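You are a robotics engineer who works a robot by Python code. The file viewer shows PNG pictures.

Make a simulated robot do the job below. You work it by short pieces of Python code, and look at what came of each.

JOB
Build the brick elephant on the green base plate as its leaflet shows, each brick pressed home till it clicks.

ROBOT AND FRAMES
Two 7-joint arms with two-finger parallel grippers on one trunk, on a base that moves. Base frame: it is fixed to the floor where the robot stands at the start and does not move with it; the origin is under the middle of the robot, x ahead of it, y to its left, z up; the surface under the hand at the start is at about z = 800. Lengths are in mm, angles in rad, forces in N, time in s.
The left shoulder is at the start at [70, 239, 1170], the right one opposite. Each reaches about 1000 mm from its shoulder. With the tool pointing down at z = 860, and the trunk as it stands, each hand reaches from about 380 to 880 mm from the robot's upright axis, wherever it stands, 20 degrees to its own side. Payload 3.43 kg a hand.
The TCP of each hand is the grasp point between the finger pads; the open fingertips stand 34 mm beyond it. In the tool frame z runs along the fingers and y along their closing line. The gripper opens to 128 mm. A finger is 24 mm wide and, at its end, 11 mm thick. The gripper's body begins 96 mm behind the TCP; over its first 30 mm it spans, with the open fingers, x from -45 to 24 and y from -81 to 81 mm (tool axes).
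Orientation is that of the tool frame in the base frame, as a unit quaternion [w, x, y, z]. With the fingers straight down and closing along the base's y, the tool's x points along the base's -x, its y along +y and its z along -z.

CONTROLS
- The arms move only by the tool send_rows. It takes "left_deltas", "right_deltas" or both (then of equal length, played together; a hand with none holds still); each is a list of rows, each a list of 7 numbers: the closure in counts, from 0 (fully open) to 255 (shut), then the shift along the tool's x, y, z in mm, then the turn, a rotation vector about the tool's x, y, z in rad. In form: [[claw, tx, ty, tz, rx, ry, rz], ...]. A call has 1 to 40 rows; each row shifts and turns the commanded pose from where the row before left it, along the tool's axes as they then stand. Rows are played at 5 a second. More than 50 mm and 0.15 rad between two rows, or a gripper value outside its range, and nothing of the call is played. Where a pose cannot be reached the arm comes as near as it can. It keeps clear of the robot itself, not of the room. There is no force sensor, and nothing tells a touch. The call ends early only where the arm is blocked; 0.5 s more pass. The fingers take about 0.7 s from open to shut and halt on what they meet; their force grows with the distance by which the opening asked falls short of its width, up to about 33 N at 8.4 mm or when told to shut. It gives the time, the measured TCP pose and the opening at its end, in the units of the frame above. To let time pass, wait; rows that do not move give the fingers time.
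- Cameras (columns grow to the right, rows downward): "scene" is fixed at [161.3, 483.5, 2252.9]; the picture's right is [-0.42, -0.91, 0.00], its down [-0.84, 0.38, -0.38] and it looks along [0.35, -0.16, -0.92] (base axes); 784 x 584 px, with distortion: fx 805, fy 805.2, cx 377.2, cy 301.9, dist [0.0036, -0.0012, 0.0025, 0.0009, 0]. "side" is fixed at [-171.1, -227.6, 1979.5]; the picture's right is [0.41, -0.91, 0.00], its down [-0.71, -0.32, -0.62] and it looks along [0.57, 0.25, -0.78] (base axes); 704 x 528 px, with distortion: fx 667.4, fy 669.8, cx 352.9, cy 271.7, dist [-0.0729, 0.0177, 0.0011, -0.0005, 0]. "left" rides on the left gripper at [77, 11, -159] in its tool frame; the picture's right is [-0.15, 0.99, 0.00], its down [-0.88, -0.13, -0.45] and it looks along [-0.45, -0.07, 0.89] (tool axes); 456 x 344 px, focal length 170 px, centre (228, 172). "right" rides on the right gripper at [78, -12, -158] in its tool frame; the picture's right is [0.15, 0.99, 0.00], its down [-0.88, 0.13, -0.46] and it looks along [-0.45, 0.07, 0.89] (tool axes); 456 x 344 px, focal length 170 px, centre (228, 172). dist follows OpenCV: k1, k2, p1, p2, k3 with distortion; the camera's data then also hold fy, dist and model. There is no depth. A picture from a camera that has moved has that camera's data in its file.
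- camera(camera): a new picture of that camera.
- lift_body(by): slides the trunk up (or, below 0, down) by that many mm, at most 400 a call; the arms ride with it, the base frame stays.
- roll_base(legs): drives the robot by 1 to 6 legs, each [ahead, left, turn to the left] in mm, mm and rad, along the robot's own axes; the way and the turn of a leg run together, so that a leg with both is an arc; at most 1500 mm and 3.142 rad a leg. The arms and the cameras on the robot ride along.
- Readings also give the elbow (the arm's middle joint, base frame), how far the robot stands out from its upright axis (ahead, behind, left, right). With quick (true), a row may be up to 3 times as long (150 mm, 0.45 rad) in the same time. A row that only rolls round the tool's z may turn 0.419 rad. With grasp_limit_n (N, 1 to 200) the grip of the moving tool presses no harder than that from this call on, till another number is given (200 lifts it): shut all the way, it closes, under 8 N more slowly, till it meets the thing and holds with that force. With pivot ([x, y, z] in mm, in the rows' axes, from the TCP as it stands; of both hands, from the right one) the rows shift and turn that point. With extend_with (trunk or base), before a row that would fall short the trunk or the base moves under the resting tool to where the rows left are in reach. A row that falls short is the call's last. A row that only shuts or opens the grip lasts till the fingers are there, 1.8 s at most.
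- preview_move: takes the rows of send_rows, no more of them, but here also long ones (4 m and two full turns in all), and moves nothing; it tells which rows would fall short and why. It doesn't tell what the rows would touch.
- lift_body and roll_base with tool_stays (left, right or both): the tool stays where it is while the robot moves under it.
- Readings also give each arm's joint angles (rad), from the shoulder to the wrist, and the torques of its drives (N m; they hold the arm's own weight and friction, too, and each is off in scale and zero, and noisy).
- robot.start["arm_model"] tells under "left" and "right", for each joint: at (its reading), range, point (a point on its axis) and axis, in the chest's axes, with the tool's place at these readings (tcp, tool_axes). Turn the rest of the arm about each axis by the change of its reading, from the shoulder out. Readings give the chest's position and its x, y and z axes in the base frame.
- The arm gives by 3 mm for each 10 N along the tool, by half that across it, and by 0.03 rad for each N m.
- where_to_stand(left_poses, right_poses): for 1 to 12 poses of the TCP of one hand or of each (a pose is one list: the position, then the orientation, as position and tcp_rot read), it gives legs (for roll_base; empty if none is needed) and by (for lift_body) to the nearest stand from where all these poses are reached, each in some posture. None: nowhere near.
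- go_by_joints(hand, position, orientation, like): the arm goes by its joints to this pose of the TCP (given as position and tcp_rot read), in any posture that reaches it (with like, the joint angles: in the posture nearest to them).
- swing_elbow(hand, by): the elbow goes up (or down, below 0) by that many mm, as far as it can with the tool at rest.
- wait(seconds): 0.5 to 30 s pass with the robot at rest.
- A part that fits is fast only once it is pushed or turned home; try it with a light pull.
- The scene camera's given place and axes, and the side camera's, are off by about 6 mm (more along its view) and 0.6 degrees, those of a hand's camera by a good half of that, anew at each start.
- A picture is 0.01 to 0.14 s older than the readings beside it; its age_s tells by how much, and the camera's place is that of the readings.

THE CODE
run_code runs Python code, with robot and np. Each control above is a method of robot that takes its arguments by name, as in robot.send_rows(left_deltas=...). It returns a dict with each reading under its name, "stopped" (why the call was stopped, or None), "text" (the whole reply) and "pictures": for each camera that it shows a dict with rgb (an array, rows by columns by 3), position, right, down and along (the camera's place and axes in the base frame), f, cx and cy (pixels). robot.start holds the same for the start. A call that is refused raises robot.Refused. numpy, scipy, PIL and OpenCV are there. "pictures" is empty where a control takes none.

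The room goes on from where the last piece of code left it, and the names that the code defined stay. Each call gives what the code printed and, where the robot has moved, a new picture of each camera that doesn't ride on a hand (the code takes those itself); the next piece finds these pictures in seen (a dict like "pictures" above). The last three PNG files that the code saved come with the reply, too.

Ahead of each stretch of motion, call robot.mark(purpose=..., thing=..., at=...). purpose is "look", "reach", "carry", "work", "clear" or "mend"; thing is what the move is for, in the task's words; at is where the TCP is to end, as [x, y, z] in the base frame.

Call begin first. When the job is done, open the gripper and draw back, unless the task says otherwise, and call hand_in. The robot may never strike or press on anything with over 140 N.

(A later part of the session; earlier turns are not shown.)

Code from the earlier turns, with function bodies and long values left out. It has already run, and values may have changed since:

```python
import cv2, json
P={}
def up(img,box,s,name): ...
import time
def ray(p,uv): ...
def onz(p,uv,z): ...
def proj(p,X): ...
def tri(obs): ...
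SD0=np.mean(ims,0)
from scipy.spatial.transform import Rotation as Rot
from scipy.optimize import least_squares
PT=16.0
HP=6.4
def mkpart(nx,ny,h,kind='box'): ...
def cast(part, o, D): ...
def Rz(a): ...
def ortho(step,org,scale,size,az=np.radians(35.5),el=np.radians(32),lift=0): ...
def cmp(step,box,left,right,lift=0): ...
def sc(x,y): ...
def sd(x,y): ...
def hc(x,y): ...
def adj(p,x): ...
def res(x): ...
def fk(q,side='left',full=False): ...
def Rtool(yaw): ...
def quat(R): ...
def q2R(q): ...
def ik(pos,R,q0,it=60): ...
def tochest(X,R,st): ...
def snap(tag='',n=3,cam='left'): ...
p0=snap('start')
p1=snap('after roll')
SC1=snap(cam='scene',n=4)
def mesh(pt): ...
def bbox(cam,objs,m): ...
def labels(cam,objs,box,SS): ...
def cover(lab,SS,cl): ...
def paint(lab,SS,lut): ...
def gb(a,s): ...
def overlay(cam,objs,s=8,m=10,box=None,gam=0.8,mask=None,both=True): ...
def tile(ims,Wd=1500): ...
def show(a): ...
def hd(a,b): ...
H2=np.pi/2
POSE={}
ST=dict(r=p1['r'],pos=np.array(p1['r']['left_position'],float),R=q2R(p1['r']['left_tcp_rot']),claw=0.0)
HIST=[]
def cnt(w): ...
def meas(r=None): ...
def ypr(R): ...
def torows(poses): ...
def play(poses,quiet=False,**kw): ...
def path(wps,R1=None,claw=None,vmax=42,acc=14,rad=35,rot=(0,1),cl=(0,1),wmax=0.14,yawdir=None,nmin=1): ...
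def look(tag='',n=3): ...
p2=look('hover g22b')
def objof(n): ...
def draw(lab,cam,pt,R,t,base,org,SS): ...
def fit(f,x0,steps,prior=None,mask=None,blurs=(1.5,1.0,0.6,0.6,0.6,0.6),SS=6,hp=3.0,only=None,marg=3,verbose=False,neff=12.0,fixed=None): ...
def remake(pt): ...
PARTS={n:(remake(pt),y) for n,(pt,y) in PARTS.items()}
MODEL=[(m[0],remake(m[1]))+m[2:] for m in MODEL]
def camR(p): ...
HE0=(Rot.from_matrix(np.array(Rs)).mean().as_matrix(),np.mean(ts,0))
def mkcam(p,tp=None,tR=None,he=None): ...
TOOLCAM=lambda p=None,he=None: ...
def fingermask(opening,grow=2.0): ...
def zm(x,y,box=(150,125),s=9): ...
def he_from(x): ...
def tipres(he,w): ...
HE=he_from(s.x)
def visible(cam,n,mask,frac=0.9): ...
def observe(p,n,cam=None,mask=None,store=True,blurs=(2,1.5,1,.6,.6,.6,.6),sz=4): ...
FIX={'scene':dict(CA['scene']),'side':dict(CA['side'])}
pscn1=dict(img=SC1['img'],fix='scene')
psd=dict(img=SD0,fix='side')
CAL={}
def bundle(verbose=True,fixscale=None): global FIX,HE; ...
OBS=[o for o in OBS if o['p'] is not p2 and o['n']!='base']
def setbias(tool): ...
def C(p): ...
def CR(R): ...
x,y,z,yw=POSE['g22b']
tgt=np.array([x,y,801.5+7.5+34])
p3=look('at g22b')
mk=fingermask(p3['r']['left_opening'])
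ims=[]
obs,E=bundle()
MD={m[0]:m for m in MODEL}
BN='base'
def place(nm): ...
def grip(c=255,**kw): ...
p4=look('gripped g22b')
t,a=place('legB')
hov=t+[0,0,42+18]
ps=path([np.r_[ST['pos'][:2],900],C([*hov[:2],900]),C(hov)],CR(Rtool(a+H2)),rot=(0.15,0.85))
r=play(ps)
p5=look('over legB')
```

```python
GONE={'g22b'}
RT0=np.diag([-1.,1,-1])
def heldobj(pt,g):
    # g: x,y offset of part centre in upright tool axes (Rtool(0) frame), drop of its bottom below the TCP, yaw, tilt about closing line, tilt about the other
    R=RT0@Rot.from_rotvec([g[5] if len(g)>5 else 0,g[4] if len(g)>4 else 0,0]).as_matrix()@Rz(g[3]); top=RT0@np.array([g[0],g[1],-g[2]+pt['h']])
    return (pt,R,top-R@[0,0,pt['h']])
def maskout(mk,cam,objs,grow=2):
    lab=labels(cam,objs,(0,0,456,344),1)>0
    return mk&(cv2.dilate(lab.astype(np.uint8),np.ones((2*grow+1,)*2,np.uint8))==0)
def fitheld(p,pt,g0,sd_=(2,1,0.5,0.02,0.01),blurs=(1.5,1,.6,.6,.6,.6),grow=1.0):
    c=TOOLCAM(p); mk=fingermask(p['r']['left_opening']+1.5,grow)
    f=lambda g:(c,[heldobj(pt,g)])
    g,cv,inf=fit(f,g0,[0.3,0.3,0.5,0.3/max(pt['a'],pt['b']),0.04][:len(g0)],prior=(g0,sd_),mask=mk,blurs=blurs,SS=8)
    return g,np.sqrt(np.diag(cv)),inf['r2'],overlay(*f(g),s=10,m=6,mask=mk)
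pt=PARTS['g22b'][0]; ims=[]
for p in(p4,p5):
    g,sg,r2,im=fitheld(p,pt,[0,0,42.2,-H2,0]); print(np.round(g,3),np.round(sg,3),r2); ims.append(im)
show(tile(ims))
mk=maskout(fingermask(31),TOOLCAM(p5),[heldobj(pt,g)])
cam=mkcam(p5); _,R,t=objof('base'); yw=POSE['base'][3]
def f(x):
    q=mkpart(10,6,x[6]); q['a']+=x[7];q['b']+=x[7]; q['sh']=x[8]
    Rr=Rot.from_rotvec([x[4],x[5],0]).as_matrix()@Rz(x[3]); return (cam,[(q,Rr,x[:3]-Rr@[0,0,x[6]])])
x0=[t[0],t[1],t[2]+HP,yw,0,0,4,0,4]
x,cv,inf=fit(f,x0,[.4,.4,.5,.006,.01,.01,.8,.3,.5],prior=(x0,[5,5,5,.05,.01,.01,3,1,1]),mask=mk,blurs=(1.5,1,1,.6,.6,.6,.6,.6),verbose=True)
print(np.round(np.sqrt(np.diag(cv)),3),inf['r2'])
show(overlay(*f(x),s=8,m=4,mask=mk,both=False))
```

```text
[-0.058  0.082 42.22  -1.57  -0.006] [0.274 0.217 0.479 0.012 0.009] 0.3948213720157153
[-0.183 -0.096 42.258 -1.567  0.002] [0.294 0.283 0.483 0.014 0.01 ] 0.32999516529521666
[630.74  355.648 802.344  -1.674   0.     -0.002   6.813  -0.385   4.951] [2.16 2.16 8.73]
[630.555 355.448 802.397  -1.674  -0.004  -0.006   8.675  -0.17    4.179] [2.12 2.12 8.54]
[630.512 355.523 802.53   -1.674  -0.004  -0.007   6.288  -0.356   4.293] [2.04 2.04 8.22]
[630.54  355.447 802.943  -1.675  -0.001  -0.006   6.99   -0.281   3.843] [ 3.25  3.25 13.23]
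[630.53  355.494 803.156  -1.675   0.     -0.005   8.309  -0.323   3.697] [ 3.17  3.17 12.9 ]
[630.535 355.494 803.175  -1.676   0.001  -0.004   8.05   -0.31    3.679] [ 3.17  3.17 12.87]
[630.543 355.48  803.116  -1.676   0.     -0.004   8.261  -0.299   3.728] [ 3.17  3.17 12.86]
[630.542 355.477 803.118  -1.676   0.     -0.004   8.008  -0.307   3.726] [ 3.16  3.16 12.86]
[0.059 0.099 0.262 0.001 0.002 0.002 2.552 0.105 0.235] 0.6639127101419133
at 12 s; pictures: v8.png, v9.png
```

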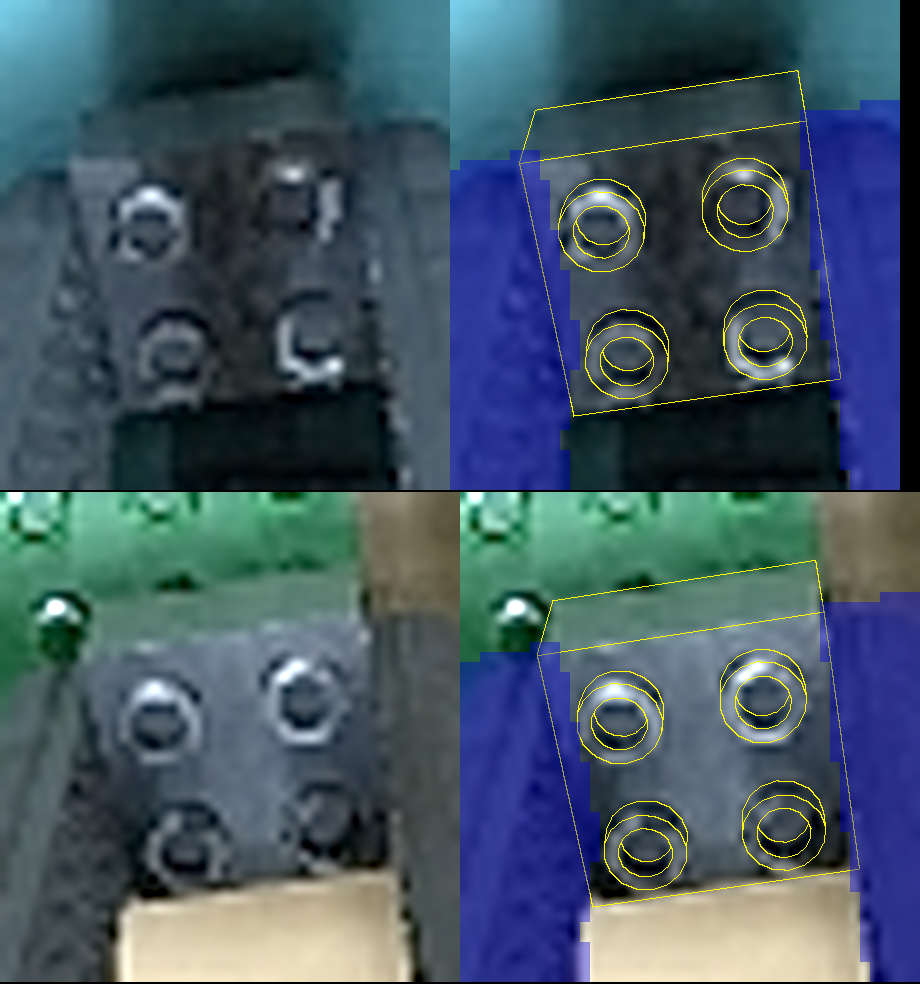

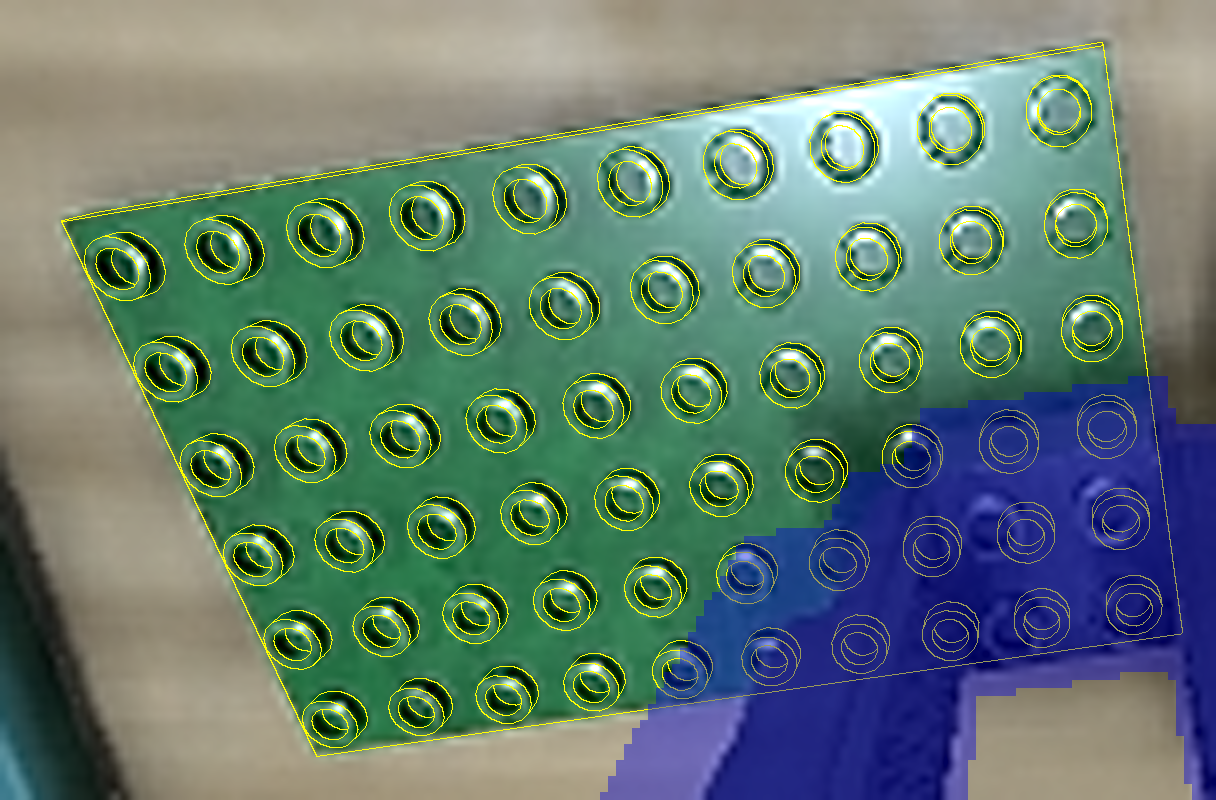

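```python
BASE=mkpart(10,6,HP); BASE['a']-=0.25; BASE['b']-=0.25
SH=3.9
for n in['s24','s22a','s22b']: PARTS[n][0]['lip']=6.0
for n in['trunk0','rump','head2']: MD[n][1]['lip']=6.0
OBS=[o for o in OBS if o['n']!='base' or 'fix' not in o['p']]
for n in['base','s24','p6']:
    o=observe(p5,n,None,mk,blurs=(1,1,.6,.6,.6),sz=3); print(n,np.round(o['x'],2),o['r2'])
obs,E=bundle(); print(POSE['base'],POSE['base'][2]+HP)
PLACED=[]
def assembly(extra=()):
    objs=[objof('base')]; L_=[]
    for nm in list(PLACED)+list(extra):
        t,a=place(nm); L_.append((MD[nm][4],nm,(MD[nm][1],Rz(a),t)))
    return objs,L_
def ordered(cam,extra=()):
    objs,L_=assembly(extra); o=cam['position']
    # painter's order: by separating planes of the grid
    Rb=Rz(POSE['base'][3]); items=[]
    for lv,nm,(pt,R,t) in L_:
        c=Rb.T@t; e=np.abs(Rb.T@R)@[pt['a'],pt['b'],0]; items.append((c-e,c+e+[0,0,pt['h']-0.01],(pt,R,t),nm))
    oc=Rb.T@o
    def before(A,B): # A must be drawn before B
        rel=[]
        for k in range(3):
            if A[1][k]<=B[0][k]+1e-6: rel.append(oc[k]>(A[1][k]+B[0][k])/2)
            elif B[1][k]<=A[0][k]+1e-6: rel.append(oc[k]<(B[1][k]+A[0][k])/2)
        return len(rel)>0 and all(rel)
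    out=[]; names=['base']
    while items:
        k=next((i for i,B in enumerate(items) if not any(before(A,B) for A in items if A is not B)),0)
        it=items.pop(k); out.append(it[2]); names.append(it[3])
    return objs+out,names
def locate(p,held=None,blurs=(1.5,1,.6,.6,.6),sp=3.0,extra=(),start=None):
    tp,tR=meas(p['r']); mk=fingermask(p['r']['left_opening']+1)
    if held is not None: mk=maskout(mk,TOOLCAM(p),[held])
    objs,_=ordered(mkcam(p,tp,tR),extra)
    def tool(x): return tp+x[:3],Rot.from_rotvec(x[3:]).as_matrix()@tR
    f=lambda x:(mkcam(p,*tool(x)),objs)
    x,cv,inf=fit(f,np.zeros(6) if start is None else start,[.4,.4,.5,.002,.002,.005],prior=(np.zeros(6),[sp,sp,0.6,.0012,.0012,.01*sp]),mask=mk,blurs=blurs,SS=5,neff=25)
    p['tool']=tool(x); p['f']=f(x); p['mk']=mk; p['x']=x
    print('locate: tool-reading',np.round(x[:3],2),np.round(x[3:],4),'sd',np.round(np.sqrt(np.diag(cv))[:3],2),'r2',round(inf['r2'],2),'last',np.round(inf['last'][:3],2))
    return p['tool']
def partpose(tool,held): return tool[0]+tool[1]@held[2],tool[1]@held[1]
def report(tool,held,nm):
    t,R=partpose(tool,held); T,a=place(nm); Rb=Rz(POSE['base'][3]); rv=Rb.T@Rot.from_matrix(R@Rz(a).T).as_rotvec()
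    print(nm,'off (u,v,z)',np.round(Rb.T@(t-T),2),'tilt u,v, yaw',np.round(rv,4)); return Rb.T@(t-T),rv
def toolfor(held,nm,du=0,dv=0,dz=0):
    T,a=place(nm); R=Rz(a)@held[1].T; return T+Rz(POSE['base'][3])@[du,dv,dz]-R@held[2],R
G=np.array([-0.15,0,42.2,-H2,0]); HELD=heldobj(pt,G)
t0=time.time(); tl=locate(p5,HELD); print(time.time()-t0); report(tl,HELD,'legB'); setbias(tl); print(ST['b'],Rot.from_matrix(ST['bR']).as_rotvec())
```

```text
base [630.58 355.48 803.    -1.68] 0.6589892201189342
s24 [600.15 161.08 818.56  -3.62] 0.9225201638861233
p6 [684.17 130.47 819.82   4.48] 0.834728199759627
he [  74.93   14.14 -155.47] [-0.0055 -0.0029  0.0051] sd [0.3799 0.3005 0.5855 0.0011 0.0014 0.0013]
w,scale,ztray,zbase [ 10.803    0.0003 801.3264 796.1333] [0.1718 0.0026 0.7805 1.2636] cost 108 290
pic offsets [[ 0.0683  0.3376 -0.2794  0.0017  0.0003  0.0004]
 [ 0.337  -0.366  -0.5134 -0.0013  0.     -0.0006]
 [ 0.1978 -0.4074  0.9587  0.0001  0.0001  0.0004]
 [-0.4556  0.5967 -0.2137 -0.0002  0.0005  0.0002]
 [-0.184  -0.1724 -0.012  -0.0002  0.0001 -0.0006]]
[630.42325186 355.13895485 796.13332614  -1.67817143] 802.5333261441922
locate: tool-reading [-0.14 -0.31 -0.33] [ 0.0004  0.0001 -0.0003] sd [0.13 0.12 0.21] r2 0.66 last [-0.03  0.03  0.03]
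1.8156001567840576
legB off (u,v,z) [ 0.67 -0.01 16.84] tilt u,v, yaw [-0.0003  0.0044  0.0011]
[-0.68231244  1.077771   -1.24554458] [0.00552558 0.00407573 0.00037168]
at 12 s; pictures: none, as the robot has not moved
```

```python
def goto(held,nm,du=0,dv=0,dz=0,**kw):
    p,R=toolfor(held,nm,du,dv,dz); k=dict(vmax=12,acc=5); k.update(kw)
    return path([C(p)],CR(R),**k)
r=play(goto(HELD,'legB',dz=6))
p6_=look('legB 6'); tl=locate(p6_,HELD,blurs=(1,.6,.6,.6)); report(tl,HELD,'legB'); print(tl[0]-ST['pos'])
print(r['left_joint torques'])
```

```text
t=12.7 n=3 cmd=[654. 416. 852.] meas=[652.3 416.6 851.6] err=[-1.7  0.6 -0.4] rerr=[-0.005  0.001 -0.   ] yaw=-0.108 open=30.1 chest=1166.9 stop=None
locate: tool-reading [ 0.35 -0.16 -0.39] [0.0002 0.0002 0.0011] sd [0.1  0.11 0.19] r2 0.69 last [-0.01  0.    0.02]
legB off (u,v,z) [ 1.07 -0.44  6.48] tilt u,v, yaw [ 0.0044 -0.0096  0.0005]
[-1.37302953  0.4809847  -0.76495092]
[-4.55, 1.6, 8.77, -0.72, -0.08, -0.03, 0.1]
at 13 s; pictures: scene, side
```

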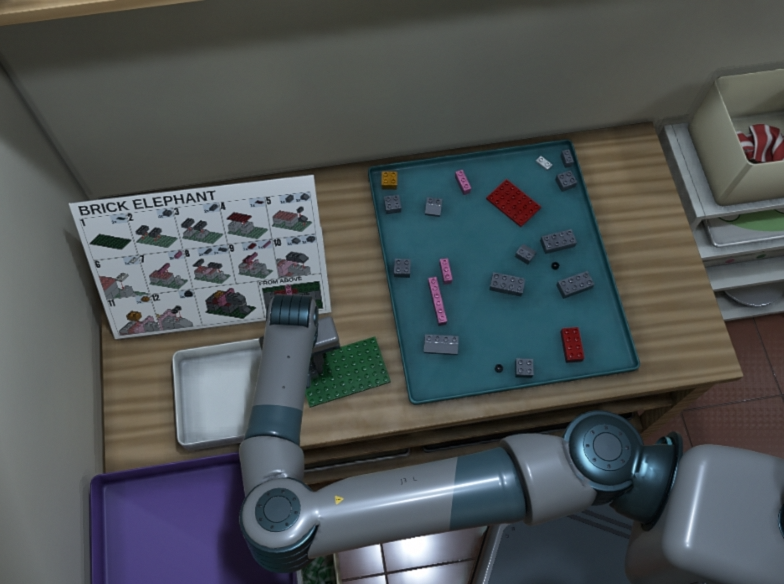

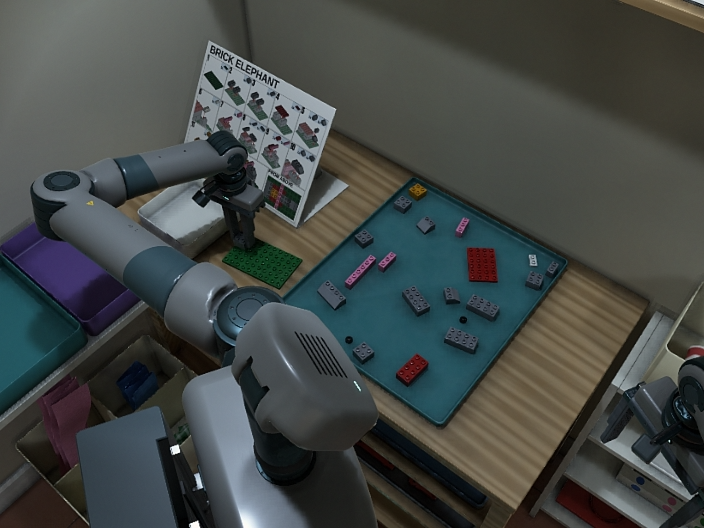

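```python
print([h['r']['left_joint angles'] for h in HIST[-2:]])
setbias(tl); ST['bR']=Rot.from_rotvec([0.0,0.0025,0]).as_matrix()
robot.mark(purpose='work',thing='grey 2x2 brick',at=toolfor(HELD,'legB')[0].tolist())
def stroke(held,nm,dzs,du=0,dv=0):
    out=[]
    for dz in dzs:
        p,R=toolfor(held,nm,du,dv,dz); out.append((C(p),CR(R),ST['claw']))
    return out
r=play(stroke(HELD,'legB',[5.5,4.5,2.5,0,-2]))
p7=look('legB -2'); tl=locate(p7,HELD,blurs=(1,.6,.6,.6)); report(tl,HELD,'legB'); print(tl[0]-ST['pos'])
print(r['left_joint torques'],r['left_joint angles'])
g,sg,r2,im=fitheld(p7,pt,G,sd_=(2,1,2,0.02,0.03)); print(np.round(g,3),np.round(sg,3),r2); show(im)
```

```text
[[1.51, 2.201, -1.747, 1.925, 1.522, -1.344, 0.389], [1.517, 2.201, -1.777, 1.916, 1.52, -1.314, 0.379]]
t=14.1 n=5 cmd=[654.7 416.6 843.5] meas=[652.2 417.1 846.9] err=[-2.5  0.5  3.4] rerr=[ 0.002  0.002 -0.001] yaw=-0.108 open=30.1 chest=1170.5 stop=None
locate: tool-reading [ 1.29  0.25 -0.5 ] [-0.0002  0.0008  0.001 ] sd [0.1  0.11 0.19] r2 0.69 last [ 0.03 -0.01 -0.02]
legB off (u,v,z) [-0.4   0.07  1.67] tilt u,v, yaw [-0.0009  0.0017  0.0004]
[-1.22668148  0.7899341   2.90009078]
[-5.15, 0.83, 6.93, -1.01, -0.16, 0.01, 0.04] [1.539, 2.192, -1.805, 1.906, 1.503, -1.318, 0.38]
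[-0.536  0.024 41.417 -1.568 -0.005] [0.533 0.234 1.228 0.011 0.02 ] 0.4390411229300937
at 14 s; pictures: scene, side, v10.png
```

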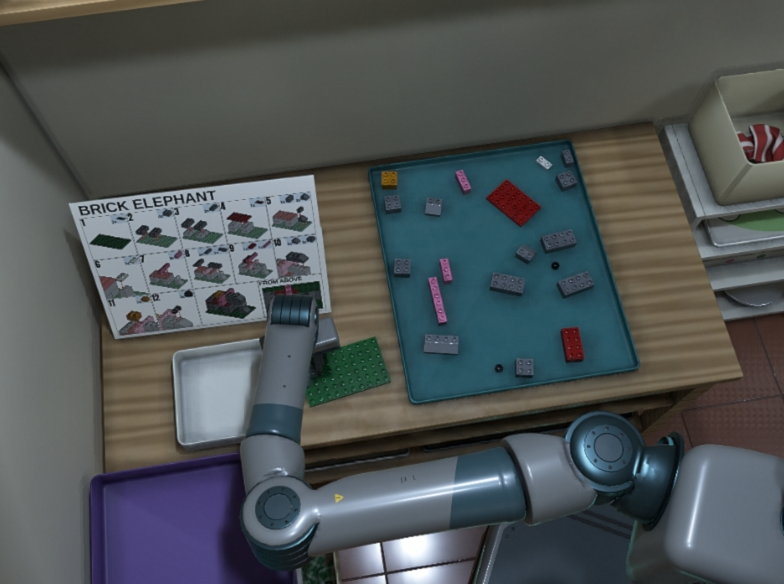

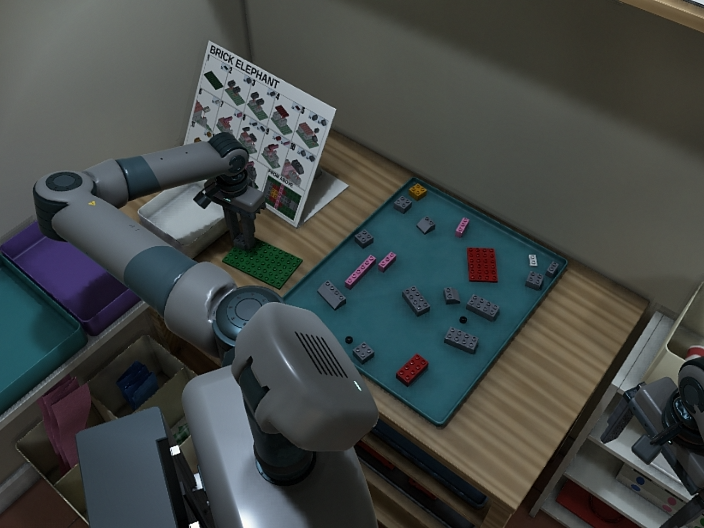

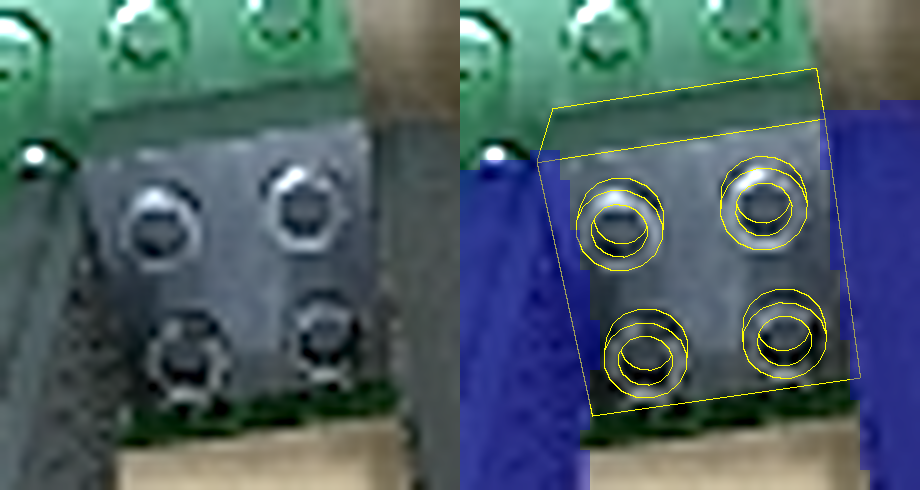

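```python
r=play(stroke(HELD,'legB',[-4,-6.5,-9]))
p8=look('legB -9'); tl=locate(p8,HELD,blurs=(1,.6,.6,.6)); report(tl,HELD,'legB'); print(tl[0]-ST['pos'])
print(r['left_joint torques'],r['left_joint angles'])
g,sg,r2,im=fitheld(p8,pt,G,sd_=(2,1,2,0.02,0.03)); print(np.round(g,3),np.round(sg,3),r2); show(im)
```

```text
t=14.9 n=3 cmd=[654.7 416.6 836.5] meas=[653.5 416.7 845.2] err=[-1.2  0.1  8.7] rerr=[ 0.002  0.    -0.001] yaw=-0.108 open=30.1 chest=1170.6 stop=None
locate: tool-reading [-0.09  0.54  0.07] [0.0003 0.0005 0.0011] sd [0.09 0.1  0.17] r2 0.73 last [-0.03  0.02  0.07]
legB off (u,v,z) [-0.3   0.1   0.53] tilt u,v, yaw [0.0014 0.0023 0.0005]
[-1.30680055  0.67940006  8.76936289]
[-6.52, -0.04, 2.51, -0.16, 0.61, 0.11, 0.02] [1.538, 2.19, -1.812, 1.901, 1.501, -1.309, 0.379]
[-0.42  -0.007 41.61  -1.57  -0.005] [0.532 0.222 1.214 0.011 0.02 ] 0.46849225134733996
at 15 s; pictures: scene, side, v11.png
```

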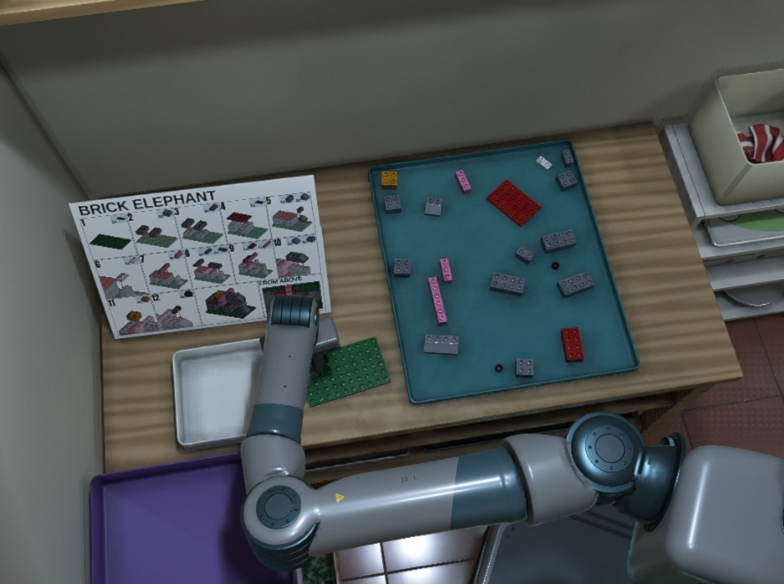

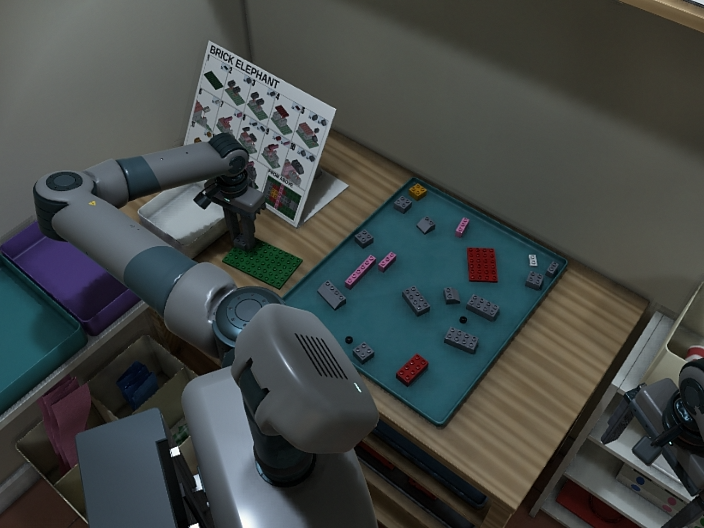

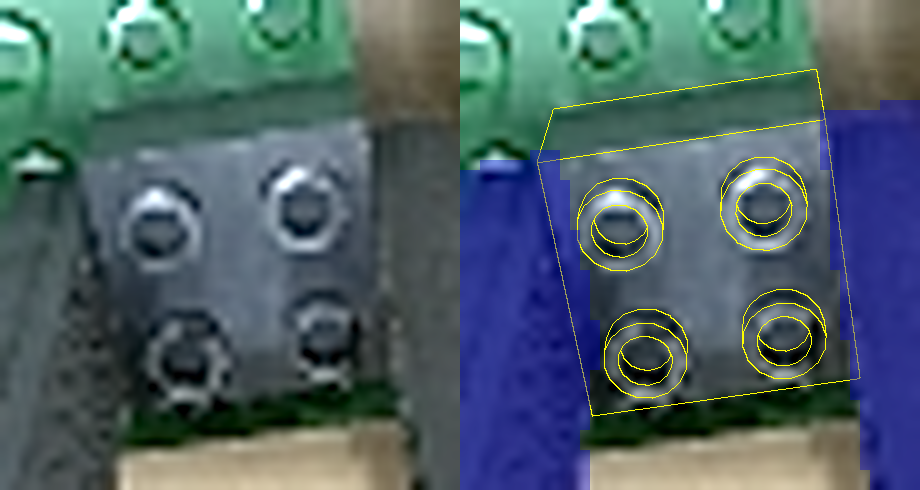

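```python
r=play(stroke(HELD,'legB',[-11.5,-14]))
p9=look('legB -14'); tl=locate(p9,HELD,blurs=(1,.6,.6,.6)); report(tl,HELD,'legB'); print(tl[0]-ST['pos'])
print(r['left_joint torques'],r['left_joint angles'])
g,sg,r2,im=fitheld(p9,pt,G,sd_=(2,1,2,0.02,0.03)); print(np.round(g,3),np.round(sg,3),r2); show(im)
```

```text
t=15.7 n=2 cmd=[654.7 416.6 831.5] meas=[653.5 416.6 845.2] err=[-1.2  0.  13.7] rerr=[ 0.002  0.    -0.001] yaw=-0.108 open=30.1 chest=1168.7 stop=None
locate: tool-reading [-0.09  0.63 -0.  ] [0.0001 0.0005 0.0012] sd [0.09 0.1  0.17] r2 0.73 last [-0.03  0.03  0.04]
legB off (u,v,z) [-0.29  0.11  0.46] tilt u,v, yaw [0.0014 0.0022 0.0006]
[-1.29908959  0.67623739 13.69959995]
[-6.31, -2.24, -0.49, 1.99, 1.63, 0.62, 0.03] [1.538, 2.187, -1.813, 1.897, 1.503, -1.307, 0.379]
[-0.512  0.029 41.429 -1.569 -0.004] [0.513 0.229 1.187 0.011 0.02 ] 0.4547369405297942
at 16 s; pictures: scene, side, v12.png
```

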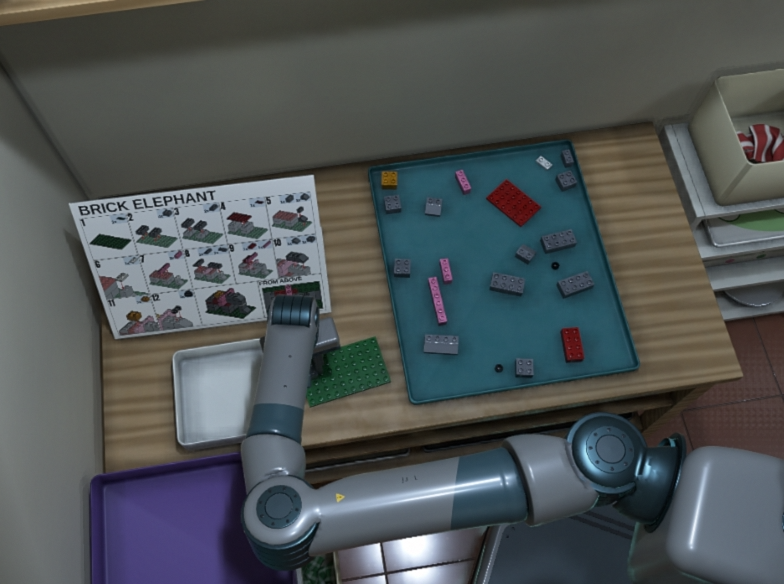

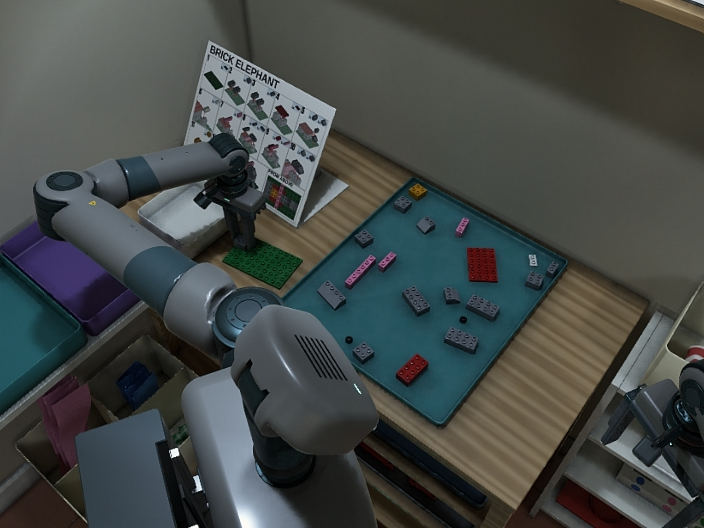

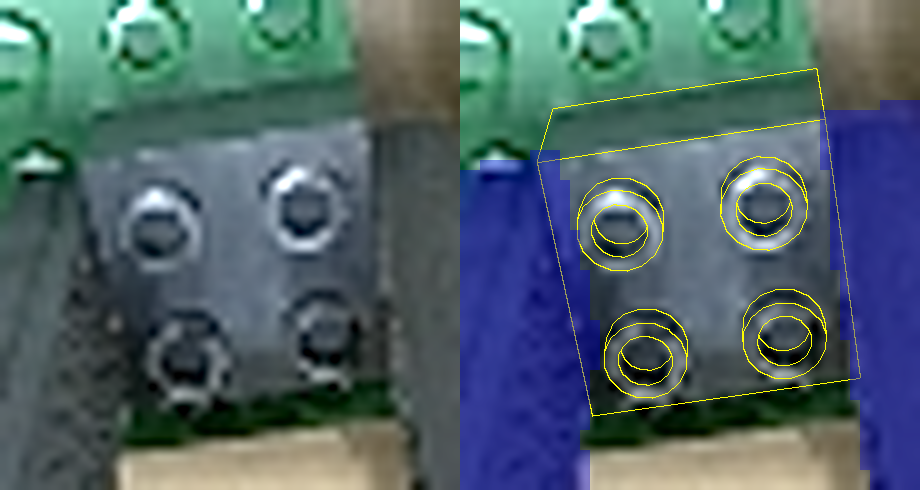

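```python
r=play(stroke(HELD,'legB',[-7,-1,2.8]))
p10=look('legB pull'); tl=locate(p10,HELD,blurs=(1,.6,.6,.6)); report(tl,HELD,'legB'); print(tl[0]-ST['pos'])
print(r['left_joint torques'],r['left_joint angles'])
d=np.abs(p10['img']-p9['img']).mean(2); show(np.clip(cv2.resize(d,None,fx=2,fy=2)*6,0,255).astype(np.uint8))
```

```text
t=16.8 n=3 cmd=[654.7 416.6 848.3] meas=[654.1 416.7 848.6] err=[-0.6  0.1  0.3] rerr=[0.    0.004 0.001] yaw=-0.106 open=30.1 chest=1169.8 stop=None
locate: tool-reading [-0.19  0.1  -0.8 ] [ 0.0014  0.0009 -0.0039] sd [0.12 0.13 0.28] r2 0.46 last [ 0.03 -0.02 -0.09]
legB off (u,v,z) [0.13 0.46 3.07] tilt u,v, yaw [-0.003   0.0012 -0.0025]
[-0.80620513  0.23640054 -0.4991226 ]
[-5.13, 2.44, 8.88, -0.3, 0.03, -0.06, 0.09] [1.525, 2.194, -1.796, 1.909, 1.506, -1.312, 0.384]
at 17 s; pictures: scene, side, v13.png
```

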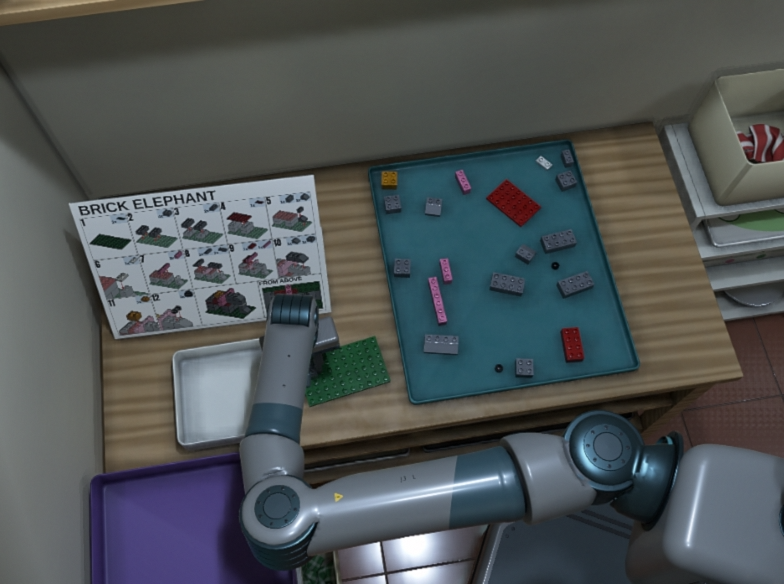

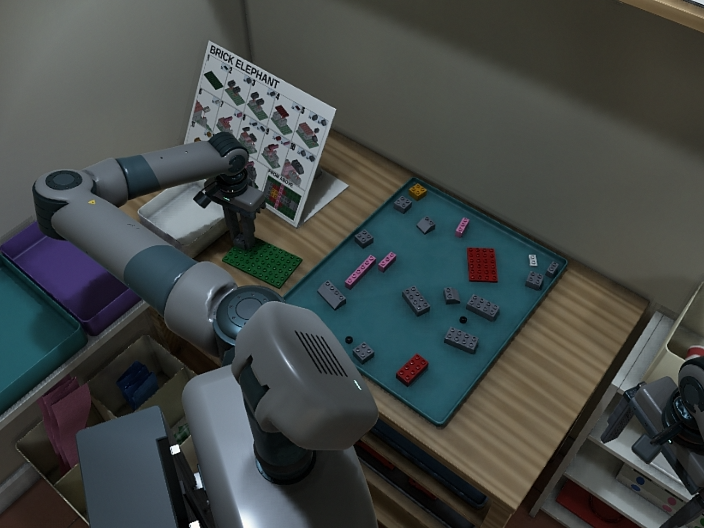

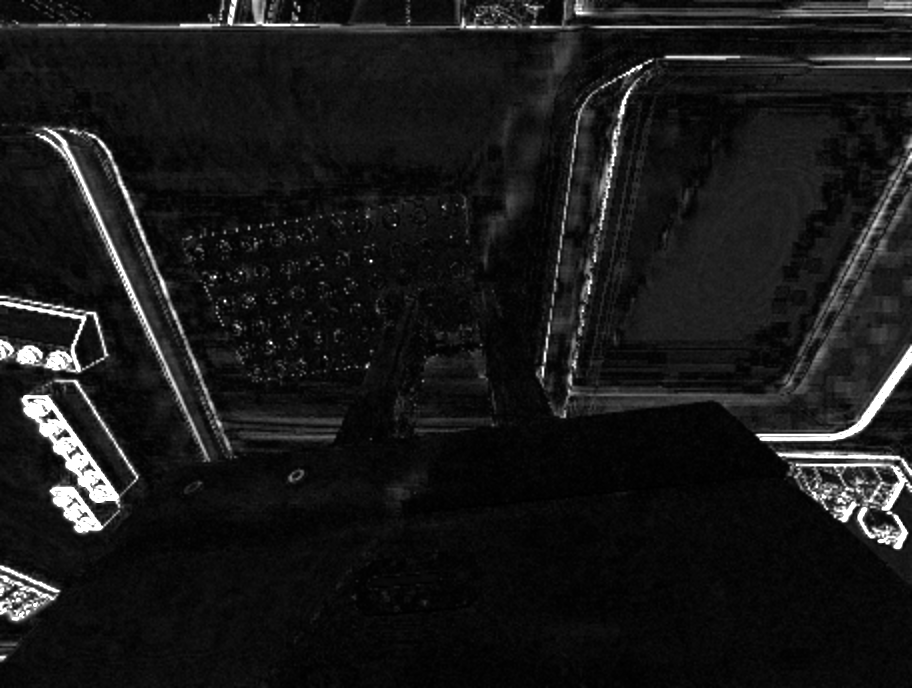

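```python
PLACED.append('legB')
def topview(p,cam,c,half,z,s=6):
    xs=np.arange(-half,half,1/s); X,Y=np.meshgrid(xs,xs)   # picture up = +x, right = -y
    Pw=np.c_[c[0]-Y.ravel(),c[1]-X.ravel(),np.full(X.size,z)]
    uv=proj(cam,Pw).astype(np.float32).reshape(len(xs),len(xs),2)
    im=cv2.remap(p['img'],uv[...,0],uv[...,1],cv2.INTER_CUBIC)
    return (np.clip(im/170,0,1)**0.7*255).astype(np.uint8)
# cross-sections of the left rim from several cameras, for trial heights
e1=np.array([np.cos(-0.262),np.sin(-0.262),0]); e2=np.array([-e1[1],e1[0],0])
views=[(SC1,dict(FIX['scene'])),(dict(img=SD0),dict(FIX['side'])),(p3,mkcam(p3)),(p5,mkcam(p5)),(p1,mkcam(p1))]
out=[]
for z in (802,815):
    row=[]
    for p,cam in views:
        a=np.arange(470,700,0.5); b=np.arange(410,350,-0.25); B_,A_=np.meshgrid(b,a[::-1])
        Pw=A_.ravel()[:,None]*e1+B_.ravel()[:,None]*e2+[0,0,z]
        uv=proj(cam,Pw).astype(np.float32).reshape(*A_.shape,2); im=cv2.remap(p['img'],uv[...,0],uv[...,1],cv2.INTER_CUBIC)
        im=(np.clip(im/150,0,1)**0.7*255).astype(np.uint8); im[::10,::40]=(255,255,0); row.append(np.pad(im,((0,4),(0,4),(0,0))))
    out.append(np.hstack(row))
show(np.vstack(out))
for n in['g22c','g22d','orange','g12','g22e','white']: print(n,POSE[n][:3]@e1,POSE[n][:3]@e2,POSE[n][3]+0.262)
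```

```text
g22c 707.6137101425242 358.93166972023835 -1.77425880997354
g22d 853.5657254342768 354.2574041984255 -1.5846511785188357
orange 911.9149861269141 351.1545469316153 -1.7464041405145951
g12 904.4389799495417 -28.34647373188736 4.753153885046139
g22e 851.5263278791155 -12.330666661414673 -1.3638676738506992
white 905.2880036673281 20.628934070489223 -0.9351736166283766
at 17 s; pictures: v14.png
```

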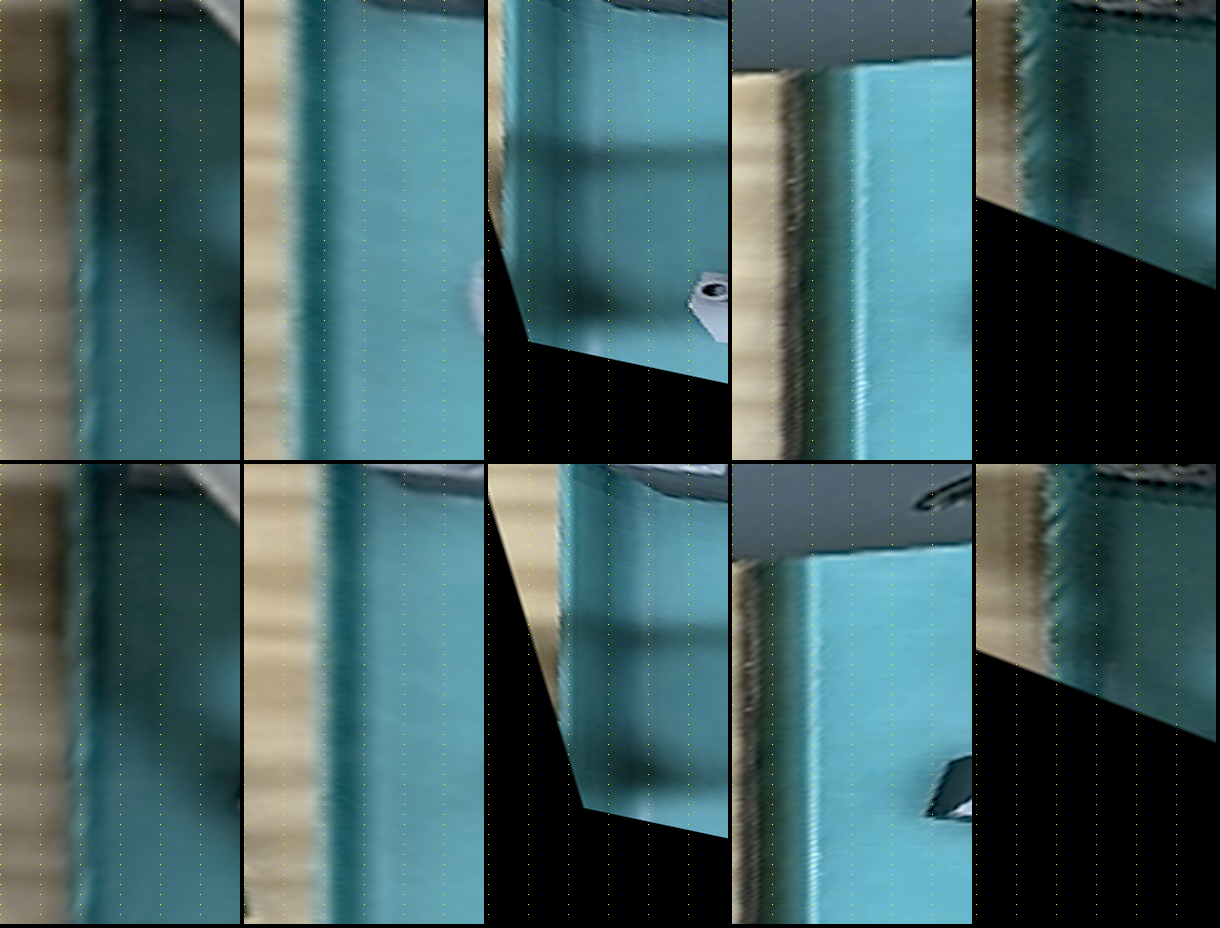

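```python
BR0=Rot.from_rotvec([0.001,0.0025,-0.0005]).as_matrix()
ST['b']=np.array([-1.0,0.5,-0.6]); ST['bR']=BR0
ZTRAY=801.1
def release(held,nm,w,zseat=0.0):
    robot.mark(purpose='clear',thing=THING,at=(ST['pos']+[0,0,40]).tolist())
    p=ST['pos'].copy(); p[2]=C(toolfor(held,nm,0,0,zseat-0.6)[0])[2]
    return play([(p,ST['R'],ST['claw']),(p,ST['R'],ST['claw']),(p,ST['R'],cnt(w))])
def grasp_pose(n,psi,tip,ox=0,oy=0):
    x,y,z,yw=POSE[n]; return np.array([x,y,ZTRAY+tip+34])+Rz(psi)@[ox,oy,0],Rtool(psi)
def hover(n,psi,tip,w,zc,up_=38,ox=0,oy=0,via=(),**kw):
    g,R=grasp_pose(n,psi,tip,ox,oy); h=g+[0,0,up_]
    robot.mark(purpose='reach',thing=THING,at=g.tolist())
    k=dict(rot=(0.15,0.9),cl=(0.2,0.6)); k.update(kw)
    wps=[np.r_[ST['pos'][:2],zc]]+[np.array(v,float) for v in via]+([C([*h[:2],zc])] if zc>h[2]+25 else [])+[C(h)]
    ps=path(wps,CR(R),cnt(w),**k)
    pv=robot.preview_move(left_deltas=torows(ps))['text']
    if 'every row' not in pv: print(pv); return None
    play(ps); return look('hover '+n)
def locate_tray(p,target,others=True,store=True,s=6):
    mk=fingermask(p['r']['left_opening']); ims=[]
    for n in POSE:
        if n in GONE or n=='base': continue
        cam=mkcam(p)
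        if (n==target or (others and np.linalg.norm(POSE[n][:2]-cam['position'][:2])<260)) and visible(cam,n,mk,0.5 if n==target else 0.85):
            o=observe(p,n,None,mk,blurs=(1.5,1,.6,.6,.6),sz=2,store=store); print(n,round(o['r2'],2),end=', ')
            if n==target: o['keep']=True; ims.insert(0,overlay(*o['f'](o['x']),s=8,m=14,mask=mk))
            else: ims.append(overlay(*o['f'](o['x']),s=3,m=3,both=False))
    obs,E=bundle(verbose=False)
    for o,e in zip(obs,E):
        if o['p'] is p and o['n']==target: print('\ntarget resid',np.round(e,3))
    print('tool-reading',np.round(p['tool'][0]-meas(p['r'])[0],2),'tool-cmd',np.round(p['tool'][0]-ST['pos'],2),target,np.round(POSE[target],3),'HE',np.round(HE[1],2))
    show(tile(ims))
OBS=[o for o in OBS]
# the plate is loose: keep its early observations under another name
POSE['base0']=POSE['base'].copy(); GONE.add('base0')
for o in OBS:
    if o['n']=='base': o['n']='base0'
THING='grey 2x2 brick'
release(HELD,'legB',44,0.46)
psi=POSE['g22c'][3]+np.pi
p=hover('g22c',psi,7.5,46,905)
locate_tray(p,'g22c'); show(cv2.resize(p['img'],None,fx=2,fy=2).astype(np.uint8))
```

```text
t=17.7 n=3 cmd=[654.7 416.6 845.2] meas=[652.6 418.6 844.3] err=[-2.1  2.  -0.9] rerr=[-0.002  0.007  0.001] yaw=-0.106 open=44.5 chest=1170.0 stop=None
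t=21.2 n=15 cmd=[777.4 162.9 881.2] meas=[776.8 163.9 880.9] err=[-0.6  1.  -0.3] rerr=[0.002 0.005 0.004] yaw=1.110 open=45.4 chest=1171.8 stop=None
g22c 0.57, g22d 0.84, orange 0.81, p6 0.93, p3a 0.9, p3b 0.91, s24 0.91, s22a 0.93, 
target resid [-0.126 -0.159  0.325 -0.004]
tool-reading [ 0.23 -1.19 -0.11] tool-cmd [-0.4  -0.2  -0.41] g22c [775.632 164.299 802.382  -2.036] HE [  75.3    14.14 -156.27]
at 21 s; pictures: scene, side, v15.png, v16.png
```

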